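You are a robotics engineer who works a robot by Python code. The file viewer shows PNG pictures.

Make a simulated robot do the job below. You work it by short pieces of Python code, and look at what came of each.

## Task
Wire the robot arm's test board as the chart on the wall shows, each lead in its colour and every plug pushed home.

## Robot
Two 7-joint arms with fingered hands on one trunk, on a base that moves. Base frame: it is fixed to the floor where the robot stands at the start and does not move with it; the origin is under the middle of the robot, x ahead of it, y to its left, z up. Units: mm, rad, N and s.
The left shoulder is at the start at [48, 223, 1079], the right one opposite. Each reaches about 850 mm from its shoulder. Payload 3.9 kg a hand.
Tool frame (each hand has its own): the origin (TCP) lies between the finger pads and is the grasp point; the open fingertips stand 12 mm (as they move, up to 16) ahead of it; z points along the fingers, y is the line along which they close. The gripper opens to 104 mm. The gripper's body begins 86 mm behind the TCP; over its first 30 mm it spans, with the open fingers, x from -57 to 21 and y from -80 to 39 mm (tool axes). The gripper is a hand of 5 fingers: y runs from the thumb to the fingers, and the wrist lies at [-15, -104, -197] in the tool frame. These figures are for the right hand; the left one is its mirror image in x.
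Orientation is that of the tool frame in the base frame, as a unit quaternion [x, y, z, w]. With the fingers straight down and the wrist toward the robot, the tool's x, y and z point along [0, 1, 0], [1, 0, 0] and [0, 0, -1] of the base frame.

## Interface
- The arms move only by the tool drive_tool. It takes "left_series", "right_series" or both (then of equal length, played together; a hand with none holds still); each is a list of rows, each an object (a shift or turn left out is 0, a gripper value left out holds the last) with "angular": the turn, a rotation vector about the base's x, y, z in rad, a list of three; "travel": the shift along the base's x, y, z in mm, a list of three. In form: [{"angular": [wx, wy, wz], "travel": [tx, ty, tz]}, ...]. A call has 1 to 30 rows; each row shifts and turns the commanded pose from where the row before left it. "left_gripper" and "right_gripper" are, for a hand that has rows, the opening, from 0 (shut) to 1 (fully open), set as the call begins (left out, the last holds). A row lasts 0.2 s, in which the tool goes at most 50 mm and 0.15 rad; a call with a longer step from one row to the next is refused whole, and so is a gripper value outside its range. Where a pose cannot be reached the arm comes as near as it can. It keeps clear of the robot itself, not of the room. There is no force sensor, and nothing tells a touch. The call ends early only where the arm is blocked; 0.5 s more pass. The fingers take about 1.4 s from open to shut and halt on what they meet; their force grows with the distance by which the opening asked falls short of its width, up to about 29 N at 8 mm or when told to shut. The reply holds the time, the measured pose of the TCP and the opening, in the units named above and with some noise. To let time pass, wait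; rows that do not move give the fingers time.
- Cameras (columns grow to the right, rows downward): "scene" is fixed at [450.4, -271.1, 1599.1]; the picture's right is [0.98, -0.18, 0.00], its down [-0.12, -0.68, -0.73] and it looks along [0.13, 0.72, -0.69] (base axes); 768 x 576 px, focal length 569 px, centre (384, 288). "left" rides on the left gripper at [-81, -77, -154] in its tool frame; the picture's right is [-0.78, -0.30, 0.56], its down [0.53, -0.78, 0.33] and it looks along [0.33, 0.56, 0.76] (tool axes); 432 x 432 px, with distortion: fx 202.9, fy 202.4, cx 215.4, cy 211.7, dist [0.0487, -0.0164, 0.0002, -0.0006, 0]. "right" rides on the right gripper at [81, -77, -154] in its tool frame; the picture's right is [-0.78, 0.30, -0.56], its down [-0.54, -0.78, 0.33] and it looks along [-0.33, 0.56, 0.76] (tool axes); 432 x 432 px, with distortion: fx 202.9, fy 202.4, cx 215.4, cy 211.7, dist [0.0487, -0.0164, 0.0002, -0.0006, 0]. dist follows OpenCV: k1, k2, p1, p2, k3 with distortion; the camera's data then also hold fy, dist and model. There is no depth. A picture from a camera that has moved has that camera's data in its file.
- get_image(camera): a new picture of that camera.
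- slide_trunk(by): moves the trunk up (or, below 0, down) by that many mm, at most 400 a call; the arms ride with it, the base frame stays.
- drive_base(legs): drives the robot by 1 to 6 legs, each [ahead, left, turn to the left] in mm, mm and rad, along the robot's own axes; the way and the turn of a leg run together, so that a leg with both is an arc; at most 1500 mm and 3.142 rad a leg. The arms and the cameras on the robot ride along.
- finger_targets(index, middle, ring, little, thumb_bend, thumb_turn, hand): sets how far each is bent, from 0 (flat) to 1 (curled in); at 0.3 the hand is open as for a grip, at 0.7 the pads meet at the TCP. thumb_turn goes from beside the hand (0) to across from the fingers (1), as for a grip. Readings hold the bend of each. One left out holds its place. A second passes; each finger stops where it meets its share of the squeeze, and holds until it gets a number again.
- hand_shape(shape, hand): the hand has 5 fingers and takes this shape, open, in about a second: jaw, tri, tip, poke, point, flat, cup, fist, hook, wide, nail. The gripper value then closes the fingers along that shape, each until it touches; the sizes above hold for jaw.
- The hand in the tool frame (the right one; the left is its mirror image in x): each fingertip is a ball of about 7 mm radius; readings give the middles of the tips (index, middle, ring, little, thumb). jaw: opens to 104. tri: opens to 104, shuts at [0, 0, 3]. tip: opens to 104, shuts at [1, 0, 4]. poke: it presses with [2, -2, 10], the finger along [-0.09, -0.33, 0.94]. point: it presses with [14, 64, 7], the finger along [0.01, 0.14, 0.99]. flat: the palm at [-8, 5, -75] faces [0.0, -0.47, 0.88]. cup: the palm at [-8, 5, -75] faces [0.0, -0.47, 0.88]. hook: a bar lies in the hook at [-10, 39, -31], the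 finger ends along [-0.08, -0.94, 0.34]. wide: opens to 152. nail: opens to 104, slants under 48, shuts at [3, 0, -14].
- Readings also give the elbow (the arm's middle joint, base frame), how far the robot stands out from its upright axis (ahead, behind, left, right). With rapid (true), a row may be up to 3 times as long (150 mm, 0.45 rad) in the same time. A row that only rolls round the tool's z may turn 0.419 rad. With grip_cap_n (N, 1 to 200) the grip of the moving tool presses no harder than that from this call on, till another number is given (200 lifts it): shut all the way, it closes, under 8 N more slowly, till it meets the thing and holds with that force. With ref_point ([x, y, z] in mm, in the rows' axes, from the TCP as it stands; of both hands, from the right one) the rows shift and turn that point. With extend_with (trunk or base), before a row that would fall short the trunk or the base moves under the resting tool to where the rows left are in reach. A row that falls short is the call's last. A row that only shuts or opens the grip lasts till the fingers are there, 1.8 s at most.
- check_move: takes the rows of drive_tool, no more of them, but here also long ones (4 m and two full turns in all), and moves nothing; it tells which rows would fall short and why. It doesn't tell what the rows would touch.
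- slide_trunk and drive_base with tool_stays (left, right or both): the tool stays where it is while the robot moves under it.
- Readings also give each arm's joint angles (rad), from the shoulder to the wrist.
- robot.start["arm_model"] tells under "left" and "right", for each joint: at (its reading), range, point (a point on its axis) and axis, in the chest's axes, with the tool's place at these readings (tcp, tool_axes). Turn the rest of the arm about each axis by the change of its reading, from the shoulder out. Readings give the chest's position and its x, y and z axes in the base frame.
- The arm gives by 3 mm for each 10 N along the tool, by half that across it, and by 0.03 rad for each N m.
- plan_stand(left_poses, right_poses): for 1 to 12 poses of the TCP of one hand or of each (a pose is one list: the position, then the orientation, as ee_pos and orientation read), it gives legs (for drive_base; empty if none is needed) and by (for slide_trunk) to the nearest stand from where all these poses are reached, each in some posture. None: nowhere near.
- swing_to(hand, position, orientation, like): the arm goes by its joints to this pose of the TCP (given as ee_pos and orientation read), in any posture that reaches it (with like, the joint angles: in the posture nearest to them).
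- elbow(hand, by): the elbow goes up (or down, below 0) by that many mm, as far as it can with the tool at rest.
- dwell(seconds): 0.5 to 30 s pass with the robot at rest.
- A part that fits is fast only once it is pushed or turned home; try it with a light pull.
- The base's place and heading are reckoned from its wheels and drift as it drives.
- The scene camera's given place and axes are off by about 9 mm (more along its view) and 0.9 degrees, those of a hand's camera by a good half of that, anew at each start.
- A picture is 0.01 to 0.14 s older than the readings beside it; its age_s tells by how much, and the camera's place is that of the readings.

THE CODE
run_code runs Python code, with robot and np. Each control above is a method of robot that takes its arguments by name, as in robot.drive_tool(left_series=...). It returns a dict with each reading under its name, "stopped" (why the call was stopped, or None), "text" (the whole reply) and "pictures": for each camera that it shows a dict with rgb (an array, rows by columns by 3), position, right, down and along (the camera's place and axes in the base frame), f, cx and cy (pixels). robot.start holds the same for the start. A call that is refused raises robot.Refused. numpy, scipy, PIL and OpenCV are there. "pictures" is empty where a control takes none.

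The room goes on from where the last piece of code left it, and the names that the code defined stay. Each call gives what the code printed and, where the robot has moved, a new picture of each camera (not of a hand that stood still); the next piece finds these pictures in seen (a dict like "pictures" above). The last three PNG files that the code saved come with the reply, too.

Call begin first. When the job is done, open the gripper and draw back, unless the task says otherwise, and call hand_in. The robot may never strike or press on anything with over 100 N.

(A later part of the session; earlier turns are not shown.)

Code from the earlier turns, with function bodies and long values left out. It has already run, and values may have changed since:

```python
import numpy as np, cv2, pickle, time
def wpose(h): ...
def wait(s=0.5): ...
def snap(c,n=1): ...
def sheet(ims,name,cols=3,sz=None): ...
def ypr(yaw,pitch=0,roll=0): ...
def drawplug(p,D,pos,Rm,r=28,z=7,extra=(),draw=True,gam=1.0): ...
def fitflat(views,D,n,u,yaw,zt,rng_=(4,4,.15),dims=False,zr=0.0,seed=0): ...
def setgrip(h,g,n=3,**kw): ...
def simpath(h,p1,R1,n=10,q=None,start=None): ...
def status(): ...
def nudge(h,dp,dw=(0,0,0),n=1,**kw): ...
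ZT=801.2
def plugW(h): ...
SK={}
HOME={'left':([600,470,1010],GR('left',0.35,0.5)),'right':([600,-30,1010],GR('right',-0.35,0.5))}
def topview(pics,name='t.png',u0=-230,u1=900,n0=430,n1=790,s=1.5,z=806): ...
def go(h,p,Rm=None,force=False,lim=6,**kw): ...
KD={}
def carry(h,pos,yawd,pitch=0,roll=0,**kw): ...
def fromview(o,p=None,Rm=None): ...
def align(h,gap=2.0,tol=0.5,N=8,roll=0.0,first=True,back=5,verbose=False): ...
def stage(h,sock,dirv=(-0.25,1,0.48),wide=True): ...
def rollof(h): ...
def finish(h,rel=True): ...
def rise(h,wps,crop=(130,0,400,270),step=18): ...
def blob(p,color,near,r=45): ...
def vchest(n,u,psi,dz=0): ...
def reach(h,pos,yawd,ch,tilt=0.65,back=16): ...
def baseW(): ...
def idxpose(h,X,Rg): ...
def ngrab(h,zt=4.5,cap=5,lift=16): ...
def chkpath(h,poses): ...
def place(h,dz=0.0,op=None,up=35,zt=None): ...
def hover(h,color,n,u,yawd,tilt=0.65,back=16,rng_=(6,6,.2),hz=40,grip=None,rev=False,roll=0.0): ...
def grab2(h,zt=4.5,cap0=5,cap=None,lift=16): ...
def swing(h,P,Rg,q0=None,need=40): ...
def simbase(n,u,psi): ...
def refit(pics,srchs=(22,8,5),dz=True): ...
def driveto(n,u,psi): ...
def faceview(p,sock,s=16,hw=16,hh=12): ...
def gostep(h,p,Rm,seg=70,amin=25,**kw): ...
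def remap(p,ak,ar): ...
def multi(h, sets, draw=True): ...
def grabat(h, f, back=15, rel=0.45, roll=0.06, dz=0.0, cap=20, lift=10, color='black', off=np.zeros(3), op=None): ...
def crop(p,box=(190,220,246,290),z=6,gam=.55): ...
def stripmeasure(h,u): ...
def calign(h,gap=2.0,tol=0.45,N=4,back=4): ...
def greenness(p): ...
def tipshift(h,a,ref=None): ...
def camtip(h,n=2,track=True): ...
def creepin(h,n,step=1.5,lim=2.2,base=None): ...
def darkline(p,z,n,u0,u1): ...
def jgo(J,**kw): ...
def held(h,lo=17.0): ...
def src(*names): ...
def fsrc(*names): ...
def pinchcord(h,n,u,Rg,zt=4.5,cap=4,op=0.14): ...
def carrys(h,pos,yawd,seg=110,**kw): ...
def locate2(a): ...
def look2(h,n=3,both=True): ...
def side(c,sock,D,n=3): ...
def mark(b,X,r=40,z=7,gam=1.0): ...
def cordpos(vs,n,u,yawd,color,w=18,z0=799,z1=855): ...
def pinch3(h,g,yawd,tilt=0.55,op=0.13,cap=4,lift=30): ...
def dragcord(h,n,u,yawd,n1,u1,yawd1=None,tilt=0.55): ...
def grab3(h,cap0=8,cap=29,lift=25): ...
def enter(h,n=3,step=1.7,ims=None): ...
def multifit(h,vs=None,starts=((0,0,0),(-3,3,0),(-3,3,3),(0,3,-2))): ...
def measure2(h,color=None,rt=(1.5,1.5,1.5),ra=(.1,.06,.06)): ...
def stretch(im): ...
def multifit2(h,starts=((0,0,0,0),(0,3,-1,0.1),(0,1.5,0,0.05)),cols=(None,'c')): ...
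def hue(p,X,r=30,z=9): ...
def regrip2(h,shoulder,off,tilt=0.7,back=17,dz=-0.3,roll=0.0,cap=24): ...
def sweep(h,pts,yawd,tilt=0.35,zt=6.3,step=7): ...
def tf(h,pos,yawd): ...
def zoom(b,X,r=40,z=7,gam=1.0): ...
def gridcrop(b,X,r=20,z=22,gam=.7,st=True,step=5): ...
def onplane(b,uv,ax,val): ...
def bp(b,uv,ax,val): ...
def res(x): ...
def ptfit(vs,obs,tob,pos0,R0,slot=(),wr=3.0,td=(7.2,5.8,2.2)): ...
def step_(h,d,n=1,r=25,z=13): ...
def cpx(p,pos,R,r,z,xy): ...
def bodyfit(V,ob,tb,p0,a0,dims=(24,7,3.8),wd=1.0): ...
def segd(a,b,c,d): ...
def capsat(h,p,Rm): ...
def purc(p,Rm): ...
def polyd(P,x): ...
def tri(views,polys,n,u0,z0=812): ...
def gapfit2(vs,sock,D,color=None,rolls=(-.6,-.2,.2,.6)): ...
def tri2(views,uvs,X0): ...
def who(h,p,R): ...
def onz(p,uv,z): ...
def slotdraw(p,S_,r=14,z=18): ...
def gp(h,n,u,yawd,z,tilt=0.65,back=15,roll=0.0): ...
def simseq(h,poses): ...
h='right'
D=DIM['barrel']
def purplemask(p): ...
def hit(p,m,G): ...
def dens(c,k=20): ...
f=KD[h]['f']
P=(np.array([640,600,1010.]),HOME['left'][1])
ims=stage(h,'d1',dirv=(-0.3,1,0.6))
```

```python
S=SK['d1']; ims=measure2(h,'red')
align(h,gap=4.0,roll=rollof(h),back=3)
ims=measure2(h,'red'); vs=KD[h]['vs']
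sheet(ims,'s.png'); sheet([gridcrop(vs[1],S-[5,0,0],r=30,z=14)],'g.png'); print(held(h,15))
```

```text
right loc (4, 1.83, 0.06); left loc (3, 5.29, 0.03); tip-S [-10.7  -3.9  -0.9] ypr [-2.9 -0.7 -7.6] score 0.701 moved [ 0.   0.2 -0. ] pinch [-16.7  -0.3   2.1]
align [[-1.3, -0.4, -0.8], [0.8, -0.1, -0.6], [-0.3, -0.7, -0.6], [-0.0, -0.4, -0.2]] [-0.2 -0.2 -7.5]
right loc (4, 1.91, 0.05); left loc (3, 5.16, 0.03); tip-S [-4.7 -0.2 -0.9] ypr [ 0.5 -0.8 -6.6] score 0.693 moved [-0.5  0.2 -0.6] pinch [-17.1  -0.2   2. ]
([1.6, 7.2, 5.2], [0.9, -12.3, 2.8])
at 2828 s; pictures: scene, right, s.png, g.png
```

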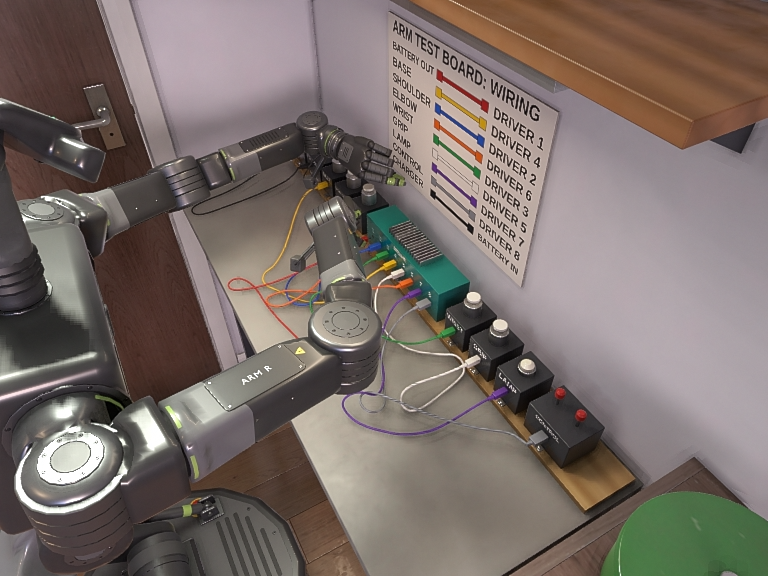

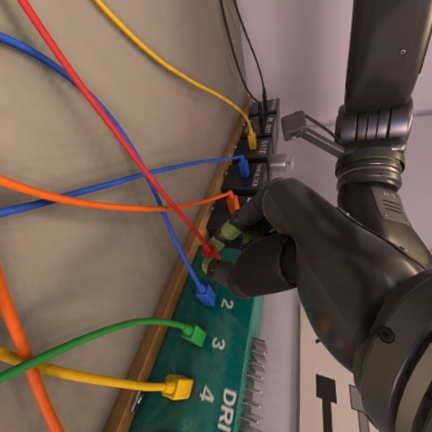

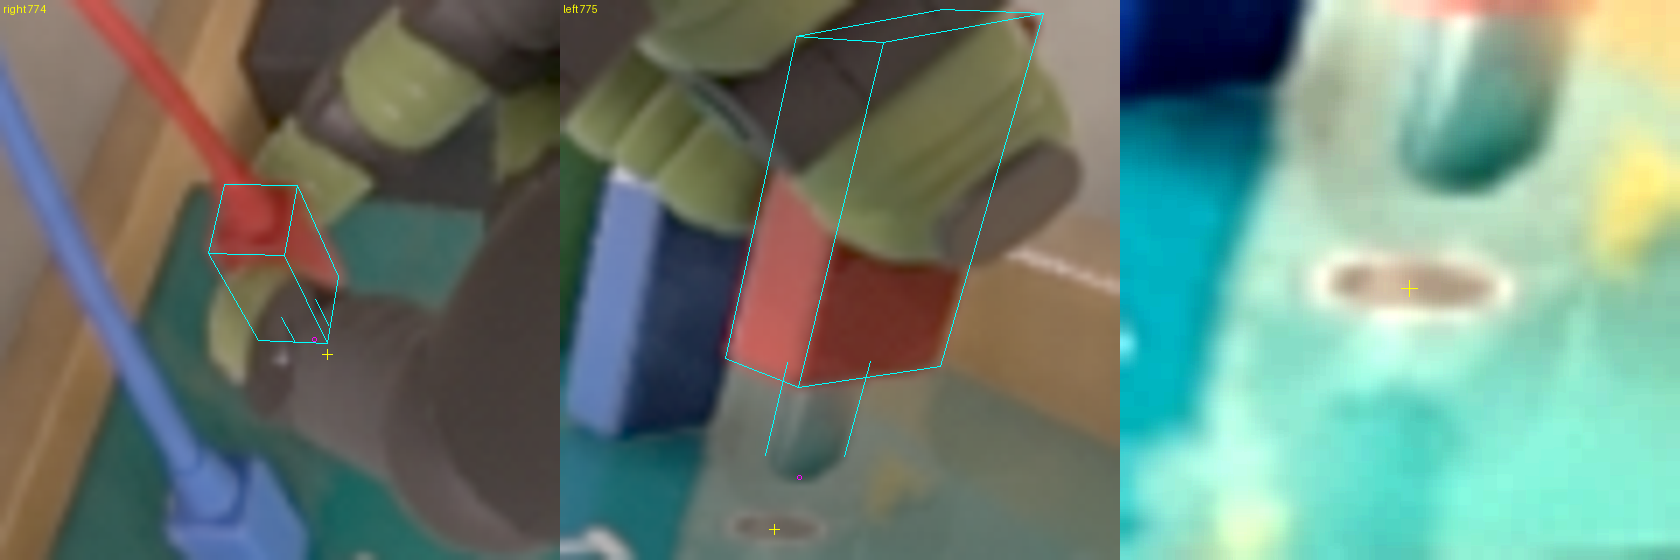

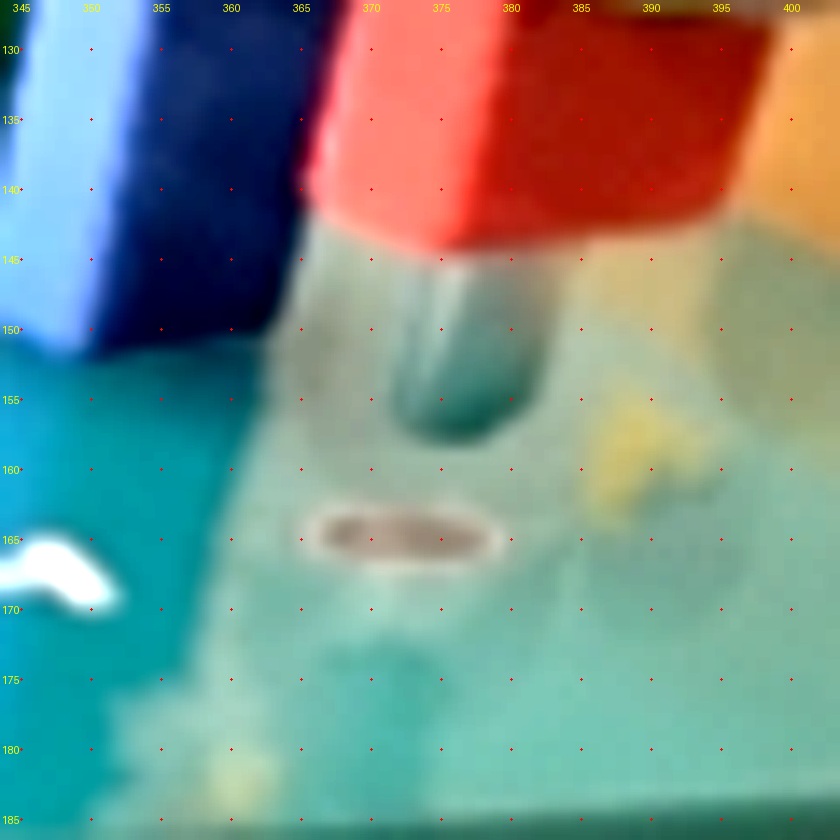

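```python
a=step_(h,[2.8,0.2,0.8],n=3,r=30,z=14)
ims=measure2(h,'red'); sheet([a],'g.png')
```

```text
[-2.2  0.5  1. ] [1.6, 7.2, 5.2] [0.9, -12.3, 2.8]
right loc (4, 3.1, 0.05); left loc (3, 5.3, 0.03); tip-S [-1.3  0.7  0.4] ypr [ 0.8 -0.7 -5.7] score 0.725 moved [ 0.9  0.3 -0.5] pinch [-17.   -0.2   1.9]
at 2830 s; pictures: scene, g.png
```

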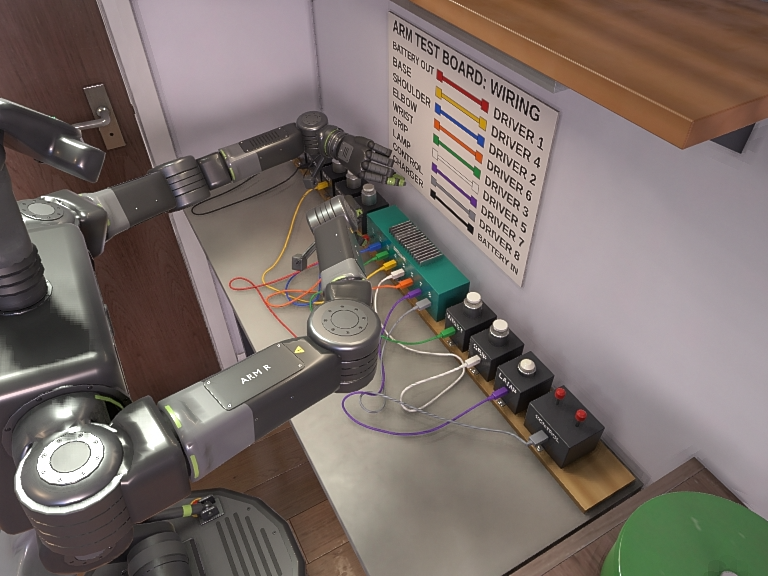

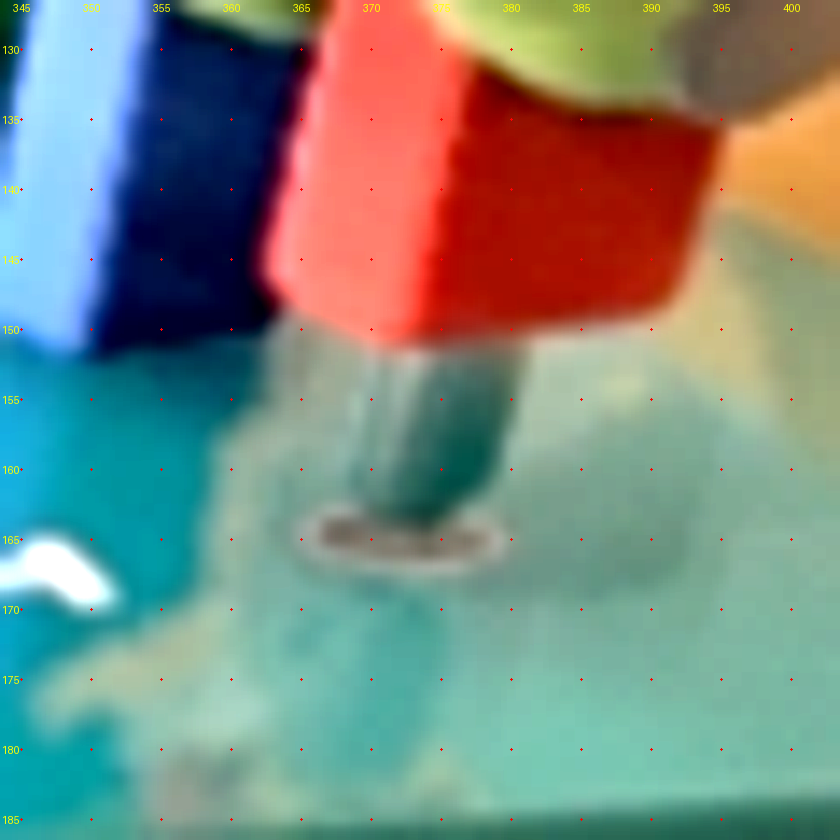

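```python
out=[step_(h,[1.8,-0.3 if i==0 else 0,0],r=30,z=8) for i in range(4)]
sheet(out,'s.png')
```

```text
[ 1.   0.2 -0.1] [1.6, 7.2, 5.2] [0.9, -12.3, 2.8]
[2.5 1.7 1.1] [1.6, 7.2, 5.2] [0.9, -12.3, 2.8]
[4.5 0.3 0.4] [0.4, 9.2, 5.3] [0.9, -12.3, 2.8]
[ 6.4 -0.6 -1.1] [0.5, 8.6, 5.7] [0.7, -11.8, 1.6]
at 2834 s; pictures: scene, right, s.png
```

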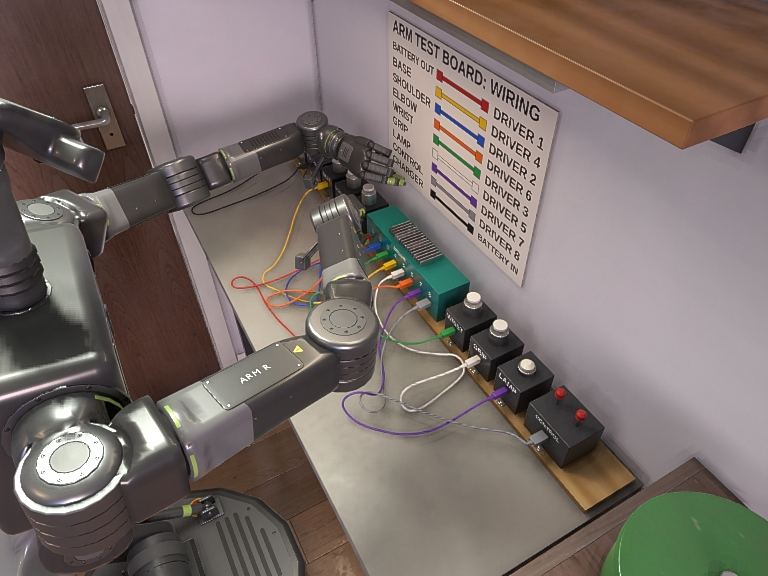

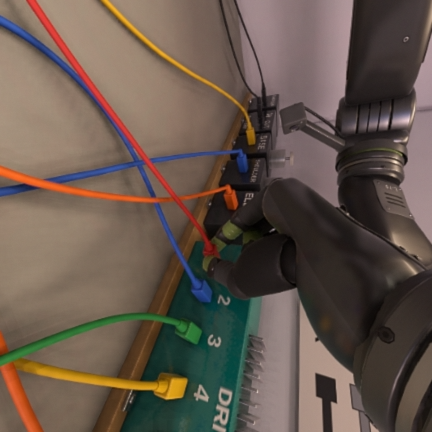

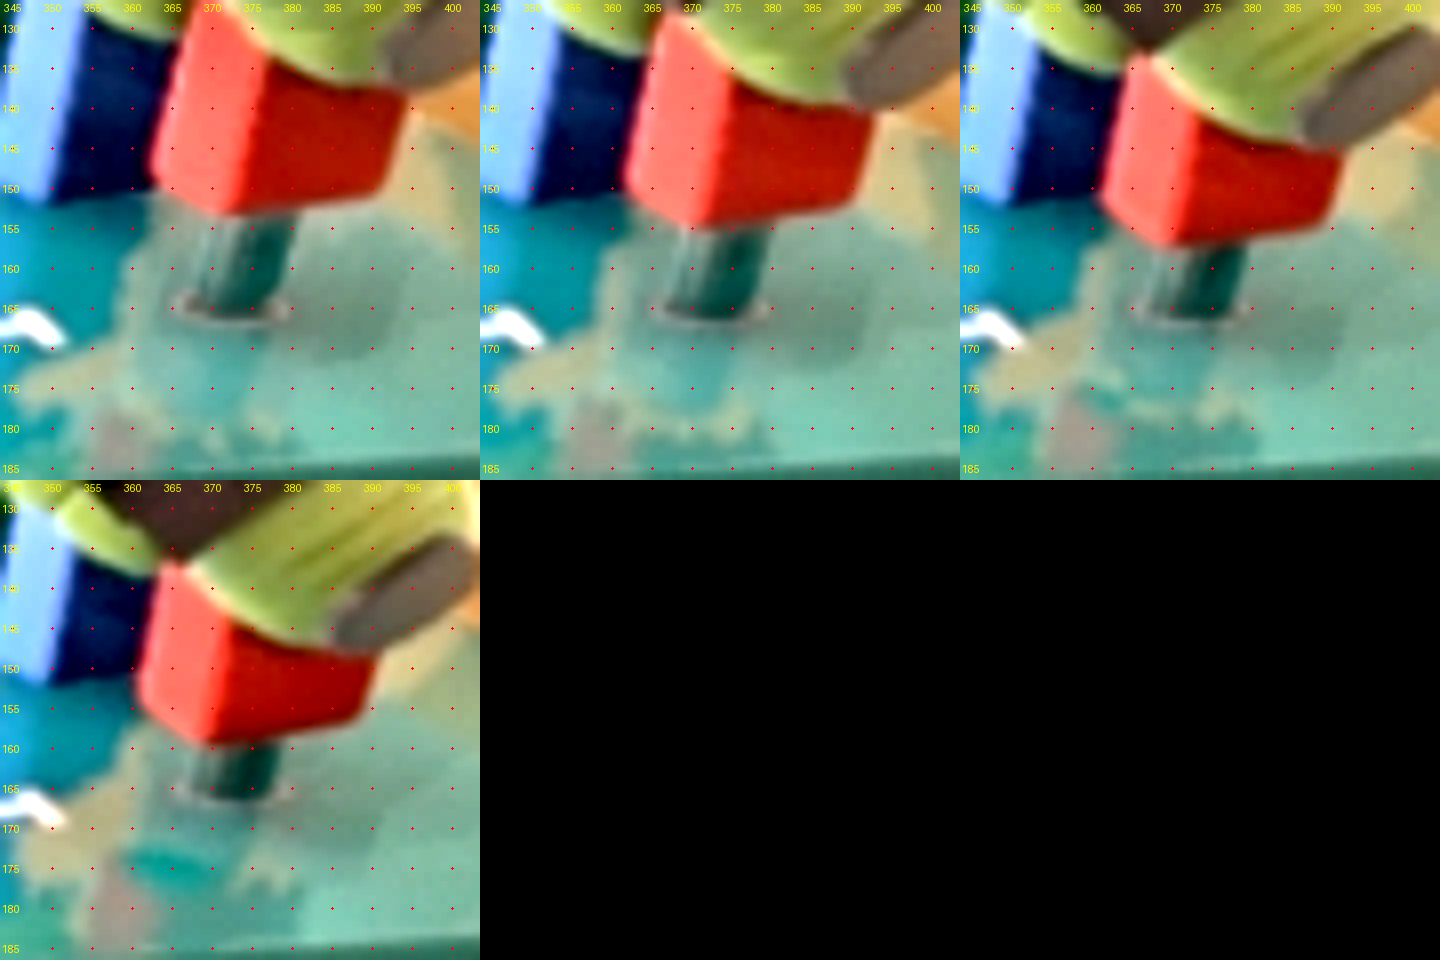

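```python
setgrip(h,0.0,2,grip_cap_n=24)
out=[step_(h,[2.0,-0.2,0],r=30,z=8) for i in range(4)]
sheet(out,'s.png')
```

```text
[ 6.2  1.3 -0.4] [0.5, 8.6, 5.7] [0.7, -11.8, 1.6]
[ 6.2  0.9 -0. ] [0.5, 8.6, 5.7] [0.7, -11.8, 1.6]
[7.4 1.2 1.8] [0.5, 8.6, 5.7] [0.7, -11.8, 1.6]
[7.8 1.2 1.5] [0.5, 8.6, 5.7] [0.7, -11.8, 1.6]
at 2839 s; pictures: scene, s.png
```

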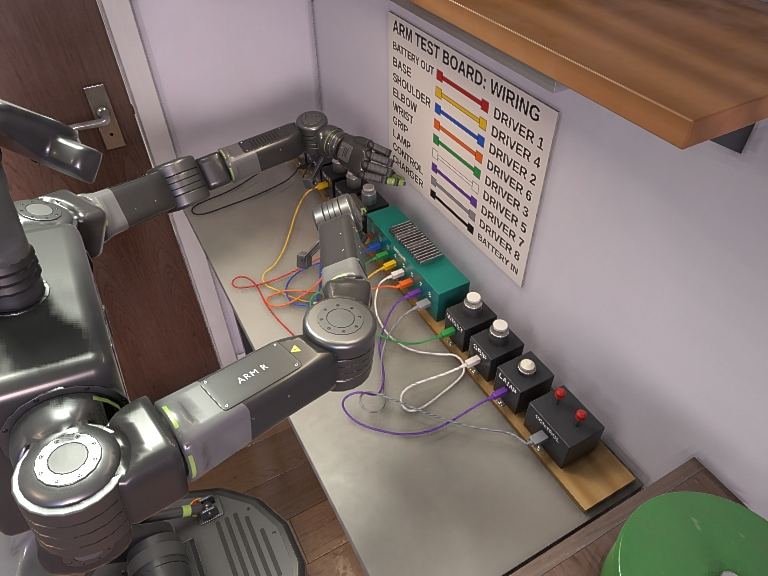

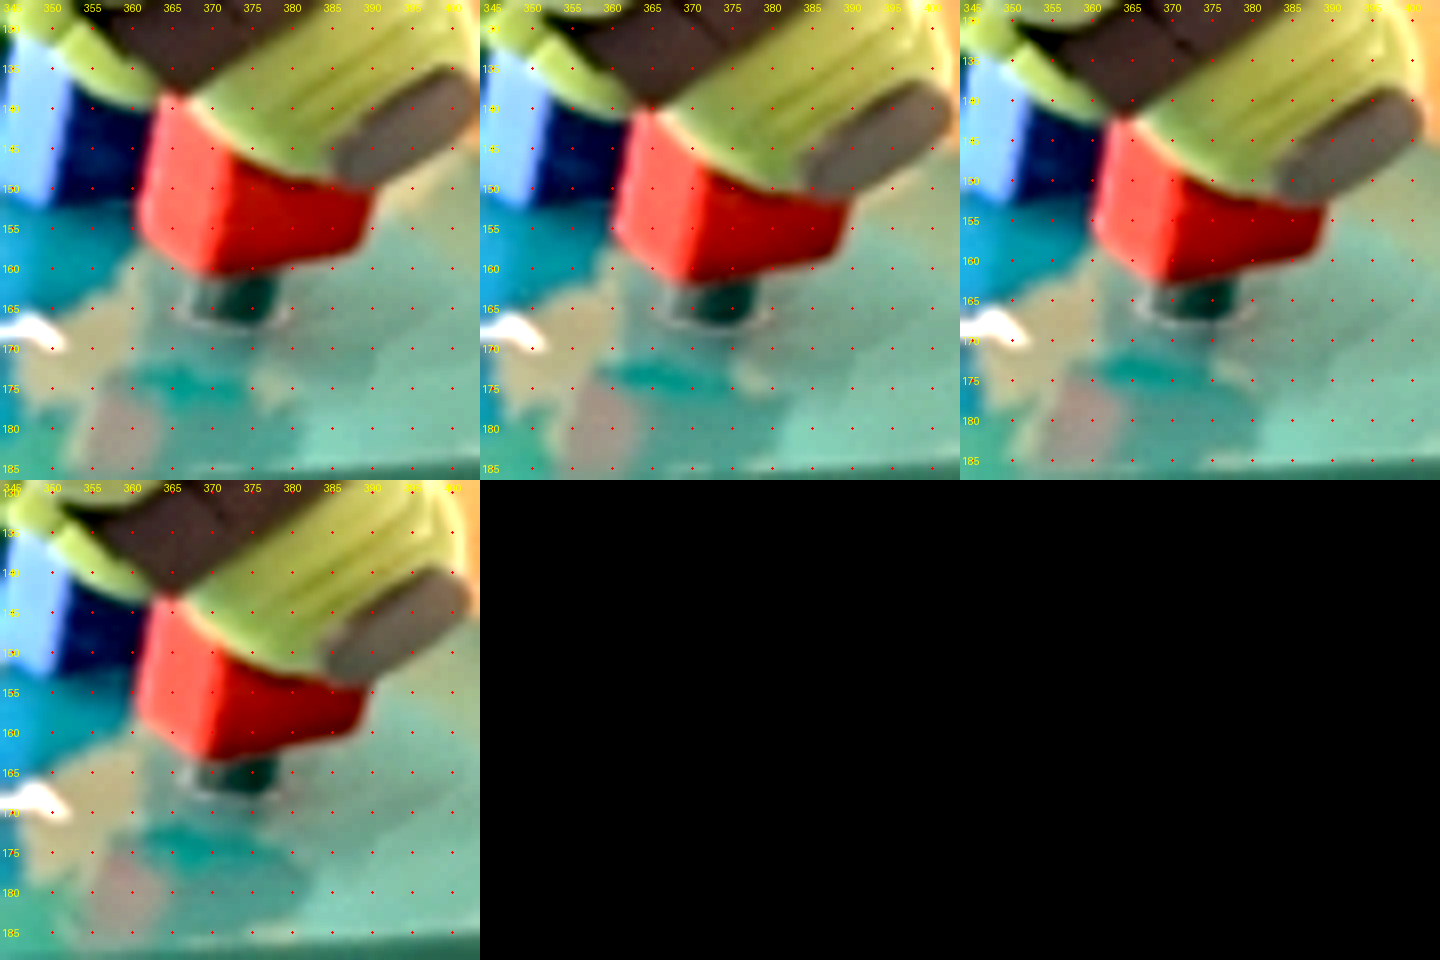

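```python
setgrip(h,0.0,2,grip_cap_n=28)
out=[step_(h,d,r=30,z=8) for d in ([0,-1.8,-1.2],[1.5,-0.8,-0.5],[1.5,-0.3,0])]
sheet(out,'s.png')
```

```text
[10.5 -2.  -0.4] [2.0, 7.6, 5.2] [-1.3, -9.9, 2.4]
[10.7 -2.2 -0.9] [2.0, 7.6, 5.2] [-1.3, -9.9, 2.4]
[11.9 -1.  -0.2] [2.0, 7.6, 5.2] [-1.3, -9.9, 2.4]
at 2843 s; pictures: scene, right, s.png
```

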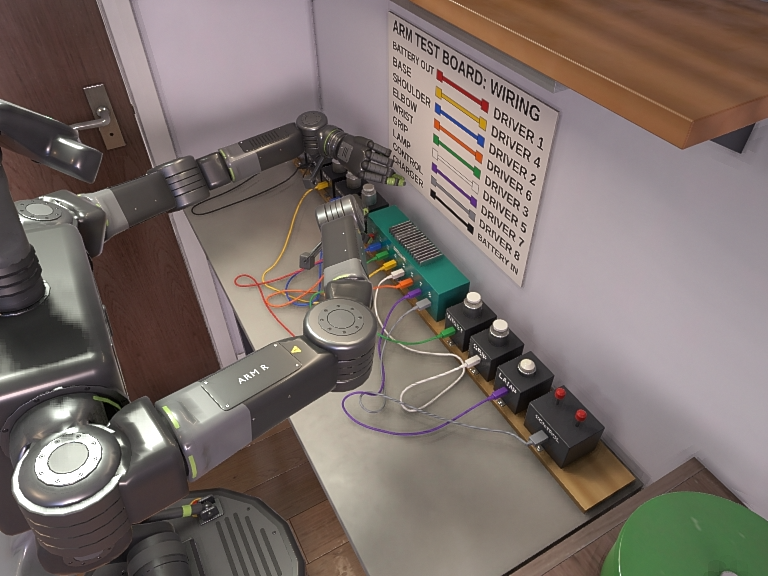

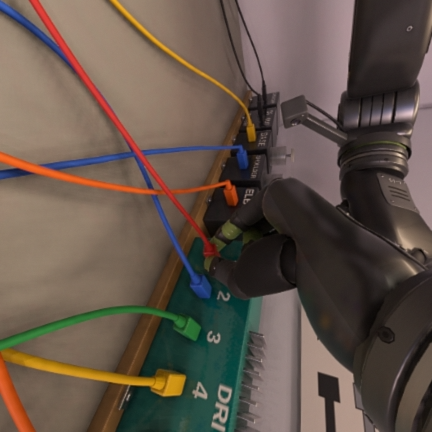

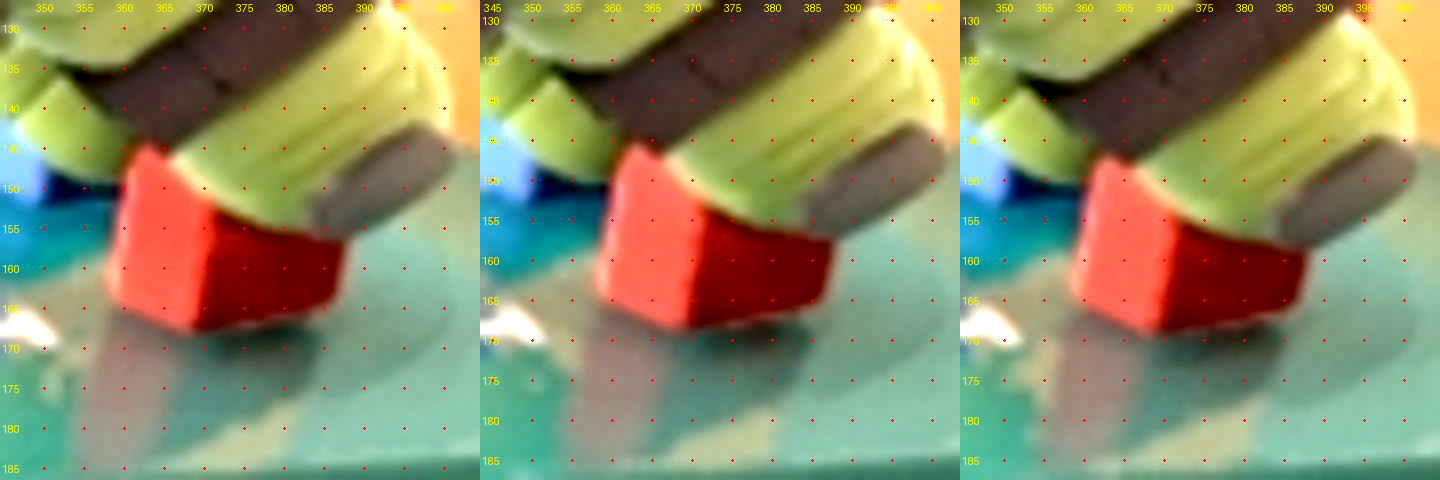

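```python
a=step_(h,[1.2,1.2,0.4],r=30,z=8)
nudge(h,[-5.5,0.6,0.4],n=2); setgrip(h,(D['W']+5)/104,6); nudge(h,[-6,0,14],n=2); nudge(h,[-14,0,20],n=2); wait(0.5)
vs=look2(h); f=gapfit2(vs,'d1',D,'red')
sheet([a]+[drawplug(p,D,f['pos'],f['R'],r=30,z=8,gam=.7) for p in vs]+[gridcrop(vs[1],S-[5,0,0],r=30,z=8)],'s.png'); status()
```

```text
[12.  -0.3  0.1] [2.0, 7.6, 5.2] [0.1, -10.6, 2.6]
right loc (8, 2.14, 0.06); left loc (3, 5.08, 0.04); d1 gap 0.3 [ 1.6 -1.6 -7. ] 0.698
left [844.7 447.9 956.3] q [ 1.26  0.72 -0.82  0.86  2.5  -1.22 -2.47] elb [439. 616. 983.] w 18.6 clr hand 28 arm 110
right [735.6 435.4 886.4] q [ 1.63 -0.14 -1.58  1.14  1.08 -0.7  -0.35] elb [ 525.   29. 1057.] w 16.6 clr hand 40 arm 184
at 2849 s; pictures: scene, right, s.png
```

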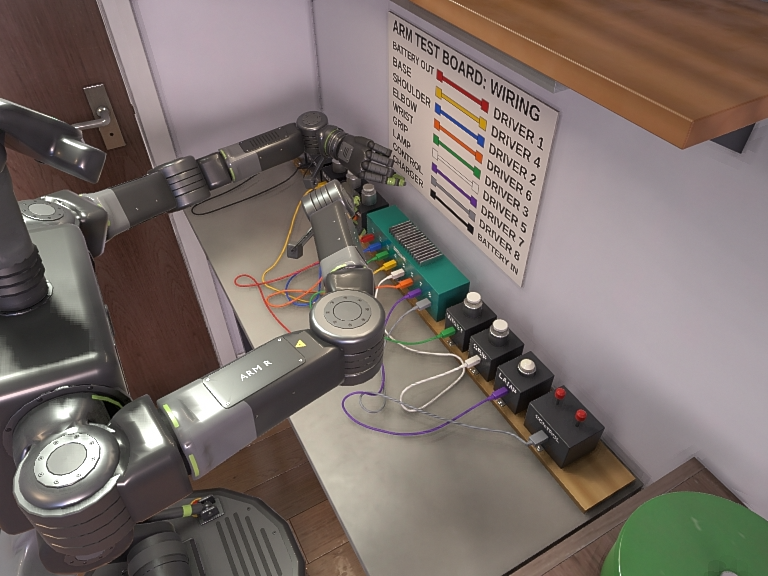

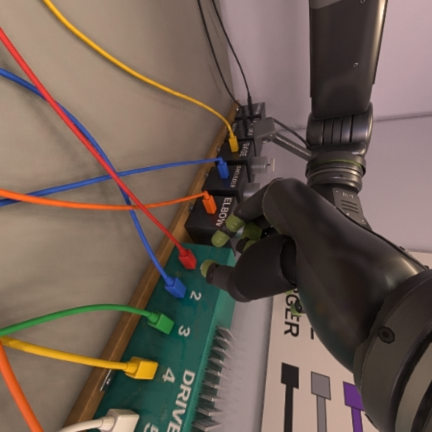

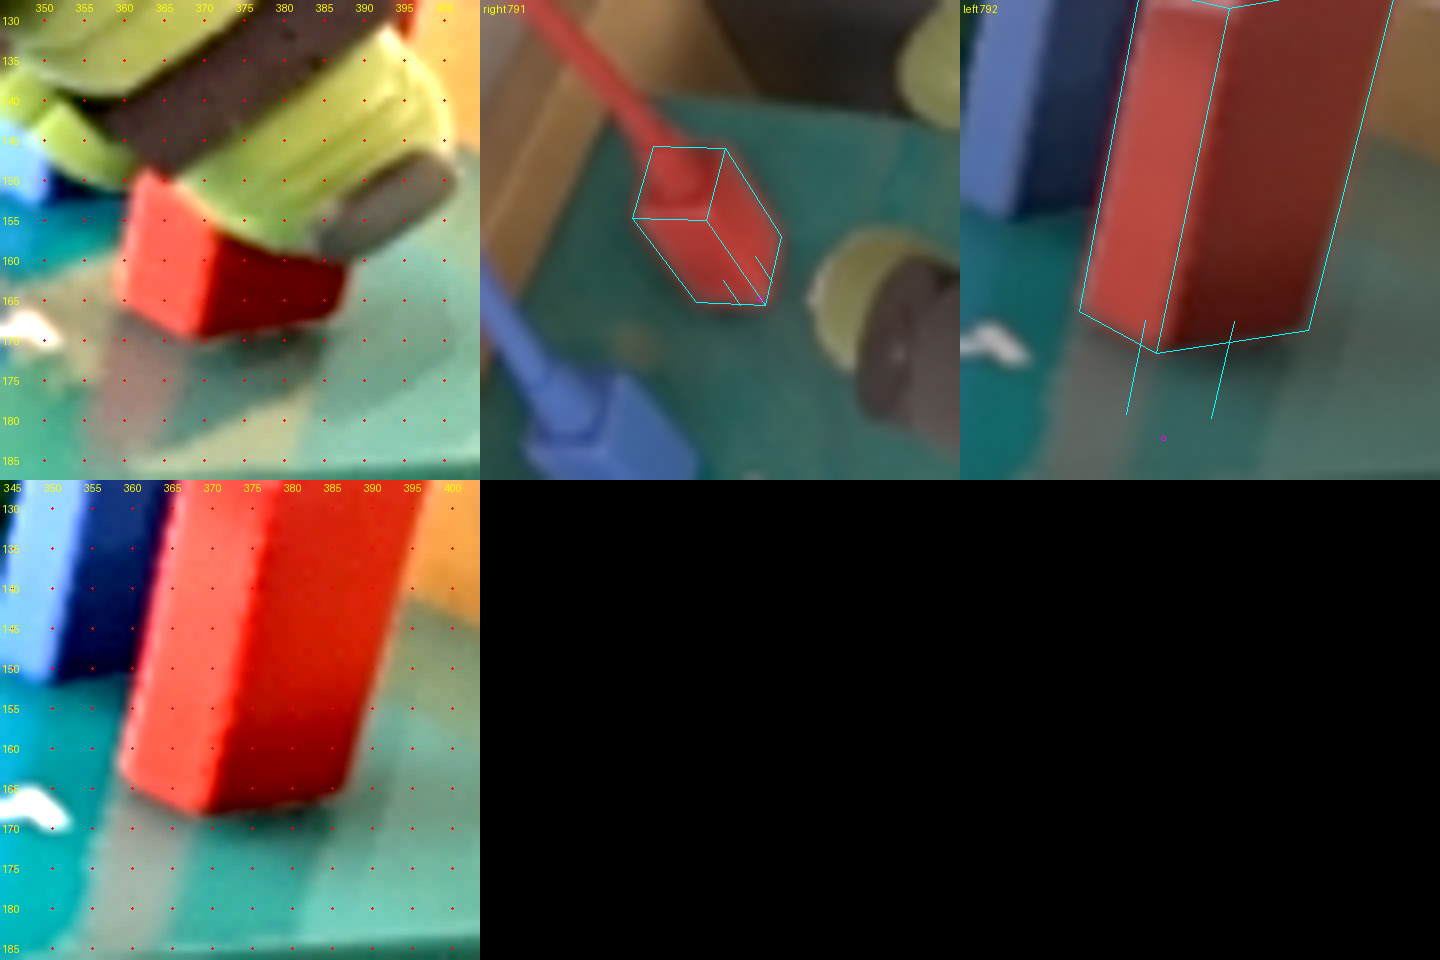

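```python
VD1=wpose('left')
p,Rm=wpose('right'); go('right',p+[-80,-60,90],Rm); gostep('right',*HOME['right'])
fromview('left'); wait(0.5)
sc=snap('scene',3); b=snap('left',2); locate2(b)
topview([sc],'t.png',80,880,400,830,2.0,ZT+2); status()
```

```text
right clear [146, 145, 142, 158, 174, 180]
left [ 600.   471.1 1010.6] q [ 1.48  1.38 -0.93  2.16  1.66 -1.16 -0.58] elb [ 280.  730. 1077.] w 18.6 clr hand 176 arm 57
right [ 598.9  -28.2 1010.1] q [ 1.83  1.25 -1.3   2.25  1.54 -1.11 -0.31] elb [ 324. -339. 1104.] w 16.6 clr hand 178 arm 219
at 2860 s; pictures: scene, right, left, t.png
```

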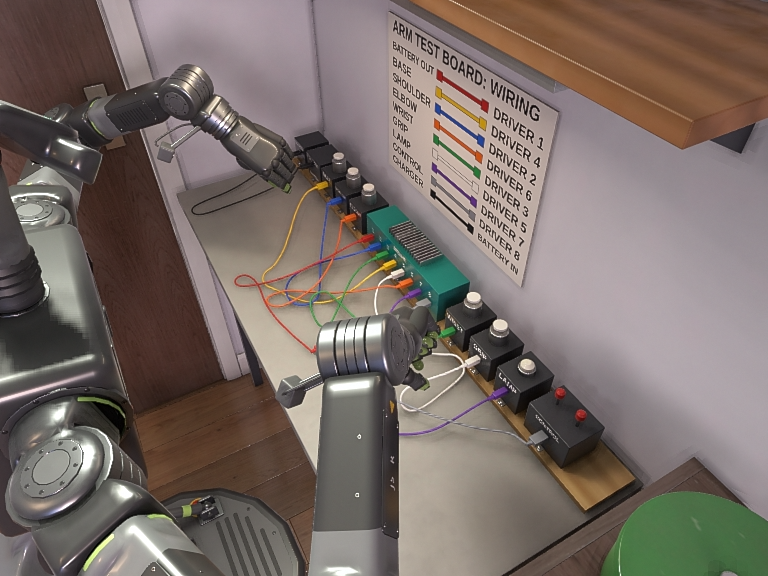

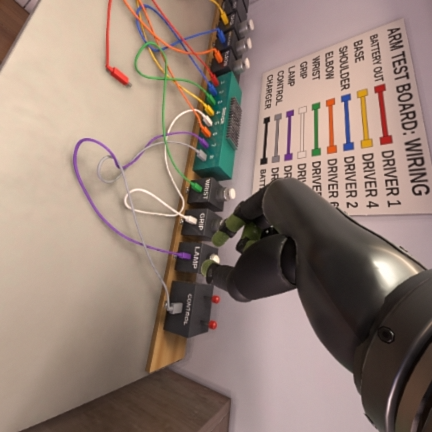

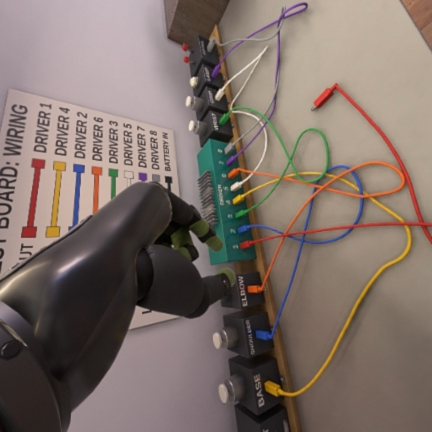

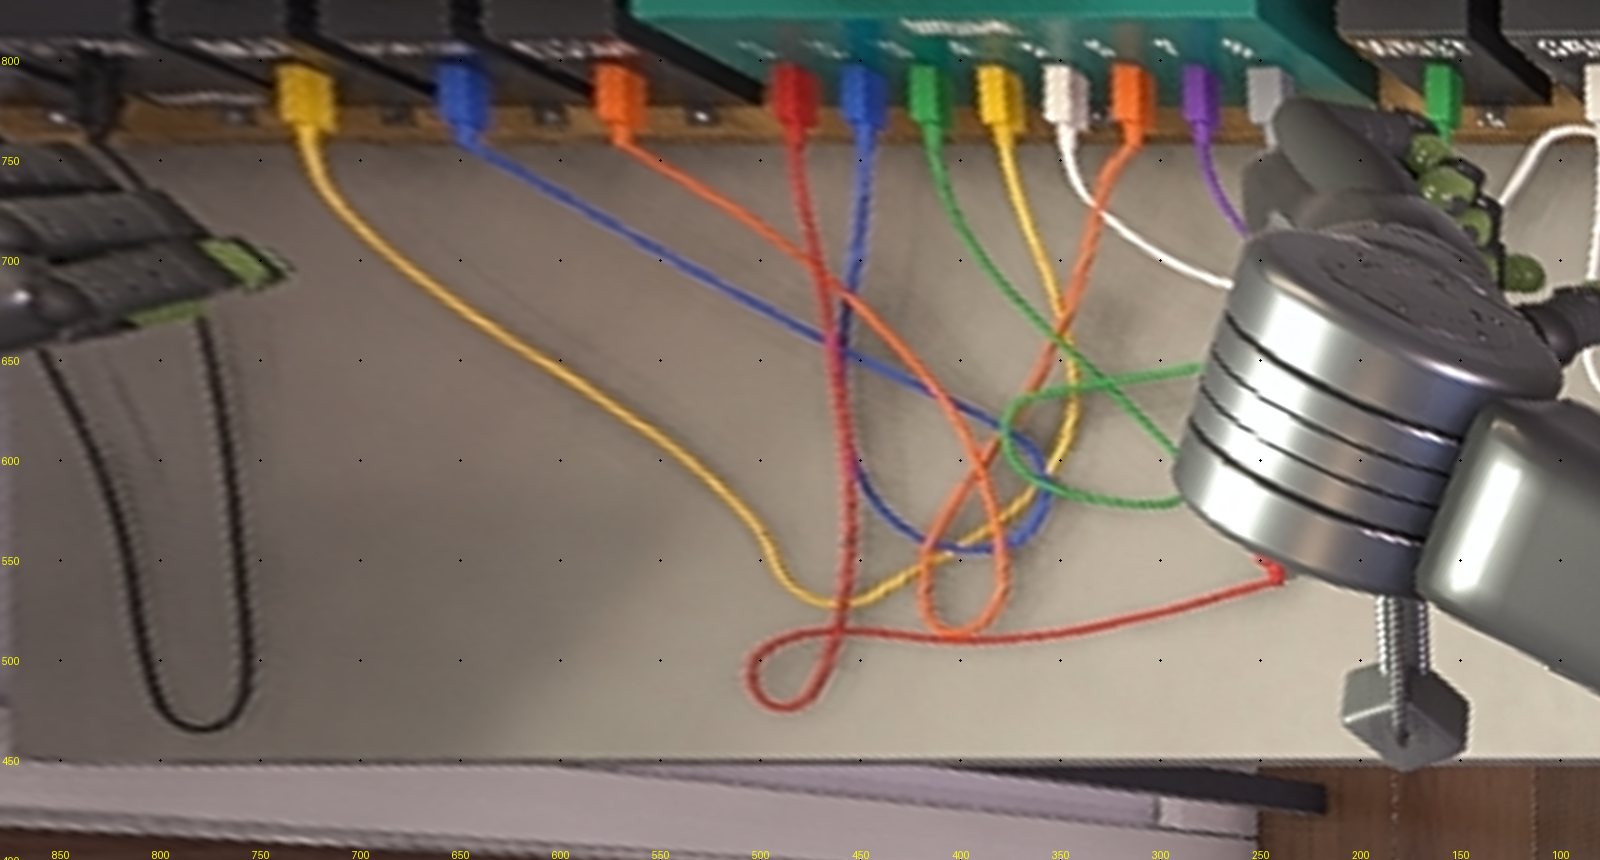

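```python
r_=snap('right',2); locate2(r_)
f=fitflat([b,r_],D,570,248,np.radians(15),ZT,(10,10,.5)); print(f['pos'].round(1),np.degrees(f['yaw']).round(1),f['score'])
n_,u_,y_=f['pos'][0],f['pos'][1],np.degrees(f['yaw'])
sheet([drawplug(x,D,f['pos'],f['R'],r=30,z=8,gam=.7) for x in (b,r_)],'s.png')
simseq('left',[gp('left',n_,u_,y_,ZT+107),gp('left',n_,u_,y_,ZT+9),gp('left',n_,u_,y_,ZT+100),gp('left',620,480,0,ZT+120),gp('left',735,480,0,850)])
```

```text
[572.6 244.2 806.4] 8.2 0.3307259613841317
{'hand': 110, 'tips': 100, 'arm': 58, 'pair': 169, 'err': 0.0, 'q': [1.34, 0.77, -1.22, 2.48, 0.8, -1.26, 0.01]}
{'hand': 12, 'tips': 2, 'arm': 82, 'pair': 171, 'err': 0.0, 'q': [1.09, 0.8, -1.37, 2.41, 0.45, -1.09, -0.0]}
{'hand': 21, 'tips': 11, 'arm': 85, 'pair': 170, 'err': 0.0, 'q': [1.32, 0.77, -1.23, 2.48, 0.78, -1.25, 0.01]}
{'hand': 105, 'tips': 95, 'arm': 50, 'pair': 192, 'err': 0.0, 'q': [1.3, 1.53, -1.13, 2.13, 1.92, -0.78, -1.35]}
{'hand': 40, 'tips': 42, 'arm': 50, 'pair': 395, 'err': 0.0, 'q': [1.25, 1.18, -1.19, 1.69, 1.87, -0.77, -1.53]}
at 2860 s; pictures: s.png
```

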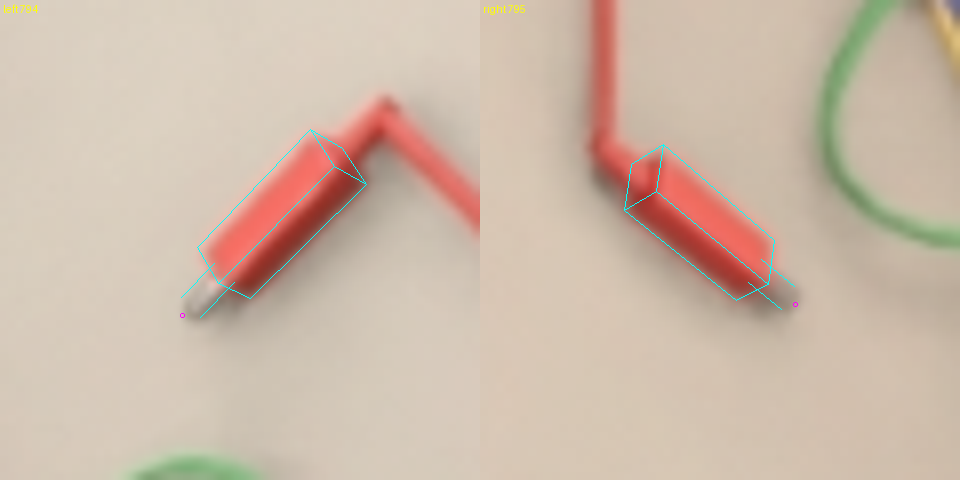

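```python
h='left'; gostep(h,*gp(h,n_,u_,y_,ZT+107,roll=-0.02))
a=hover(h,'red',n_,u_,y_,tilt=0.65,back=14.5,roll=-0.025); sheet([a],'s.png'); status()
```

```text
left clear [62, 77, 109, 102]
seen [573.2 245.9 806.4] 9.1 score 0.43
left [555.8 241.8 850.9] q [ 1.19  0.81 -1.33  2.45  0.57 -1.13  0.03] elb [413. 632. 969.] w 22.1 clr hand 51 arm 100
right [ 600.3  -29.9 1009.7] q [ 1.83  1.25 -1.3   2.25  1.54 -1.11 -0.31] elb [ 327. -341. 1102.] w 16.6 clr hand 180 arm 219
at 2868 s; pictures: scene, left, s.png
```

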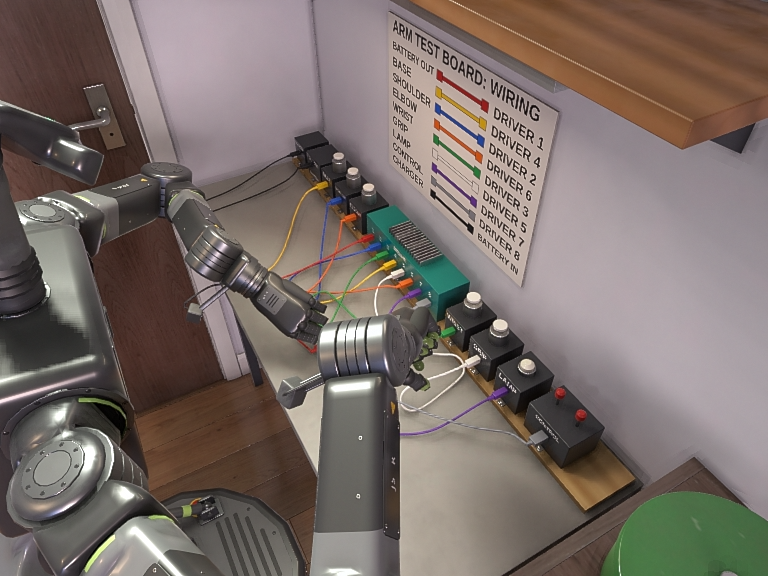

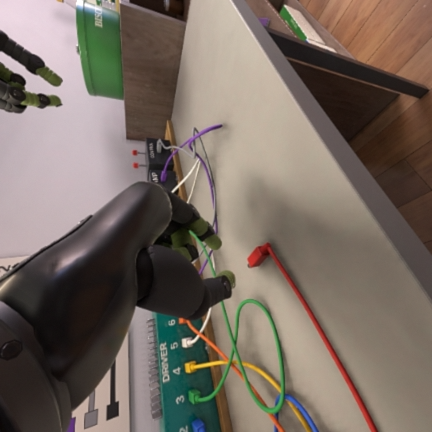

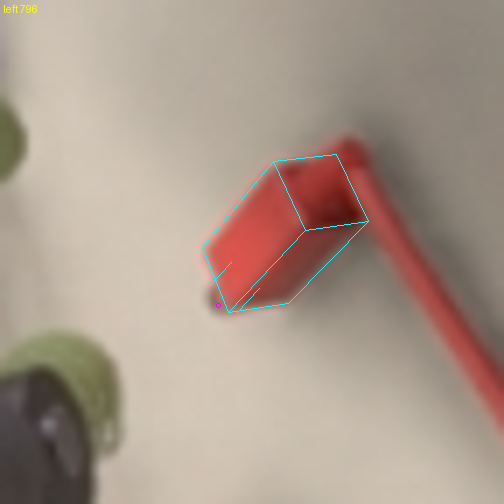

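```python
ims=grab3(h,cap=16); sheet(ims,'s.png'); print(held(h,15)); status()
```

```text
z [[809.9, 809.7], [809.5, 809.1], [807.9, 808.1]] tips [[561.1, 225.4, 807.9], [556.1, 262.1, 808.1]] want [558.9 243.6 806.4]
closed 6.3 [[560.6, 233.9, 807.1], [555.3, 254.1, 809.0]]
up [-1.1, 9.8, 3.7] [1.1, -12.5, 2.6]
lifted 5.9 [-1.1, 9.8, 3.7] [0.0, -11.6, 2.2]
([-1.1, 9.8, 3.7], [0.0, -11.6, 2.2])
left [558.9 243.5 835.7] q [ 1.14  0.81 -1.34  2.44  0.5  -1.11  0.02] elb [408. 634. 959.] w 5.9 clr hand 35 arm 91
right [ 600.3  -29.9 1009.7] q [ 1.83  1.25 -1.3   2.25  1.54 -1.11 -0.31] elb [ 327. -341. 1102.] w 16.6 clr hand 180 arm 219
at 2876 s; pictures: scene, left, s.png
```

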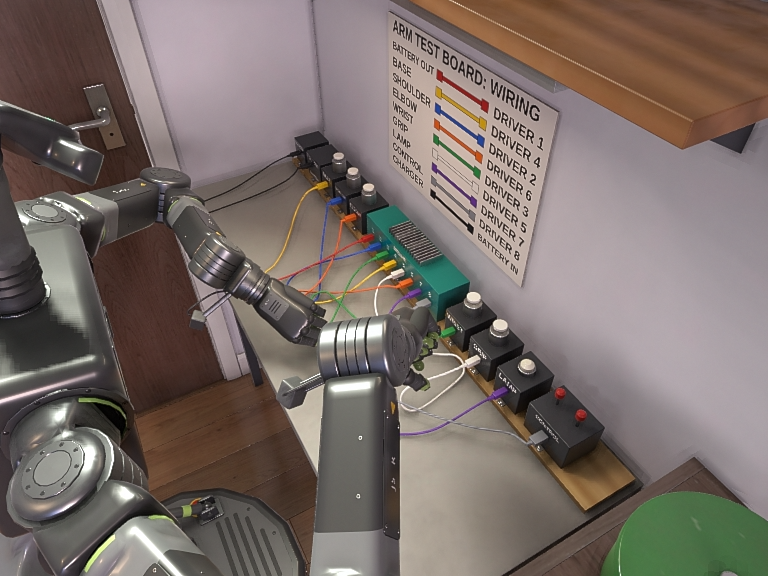

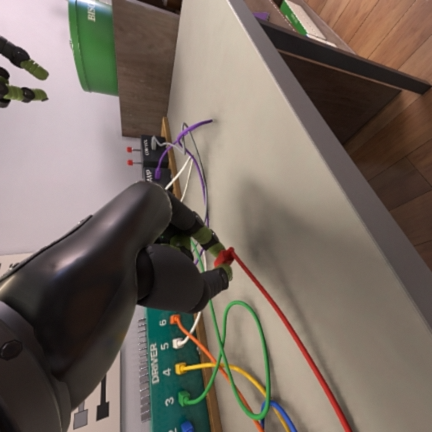

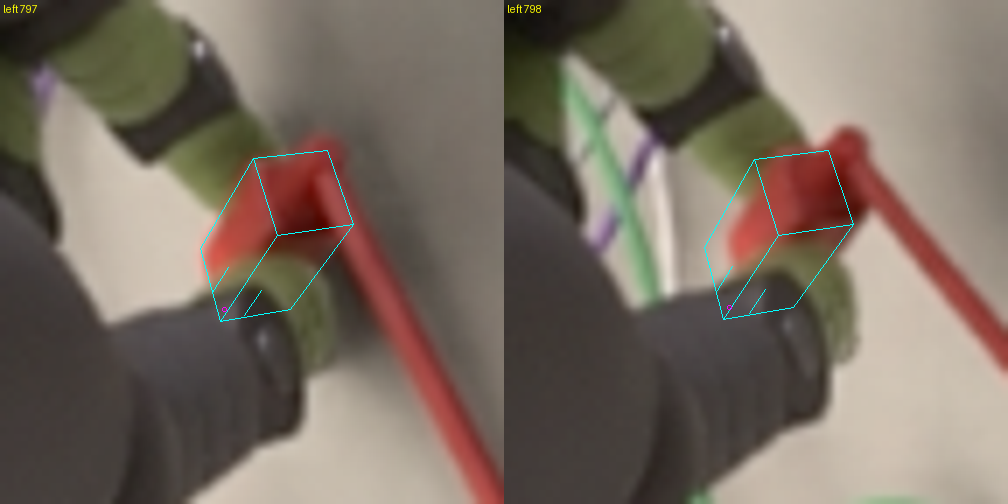

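```python
carry(h,[575,255,915],5,step=14); print(held(h,15))
carry(h,[610,440,935],0,step=16); print(held(h,15)); wait(0.5)
a=snap(h,2); sheet([drawplug(a,D,*plugW(h),r=36,z=7,gam=.7)],'s.png'); status()
```

```text
([-1.1, 9.8, 3.7], [0.0, -11.6, 2.2])
([-1.1, 9.8, 3.7], [0.0, -11.6, 2.2])
left [595.4 442.1 938.9] q [ 1.32  1.48 -1.11  2.21  1.82 -0.77 -1.16] elb [ 245.  732. 1073.] w 5.9 clr hand 140 arm 50
right [ 598.1  -30.3 1010.6] q [ 1.85  1.25 -1.33  2.25  1.54 -1.1  -0.31] elb [ 325. -340. 1107.] w 16.6 clr hand 180 arm 223
at 2882 s; pictures: scene, left, s.png
```

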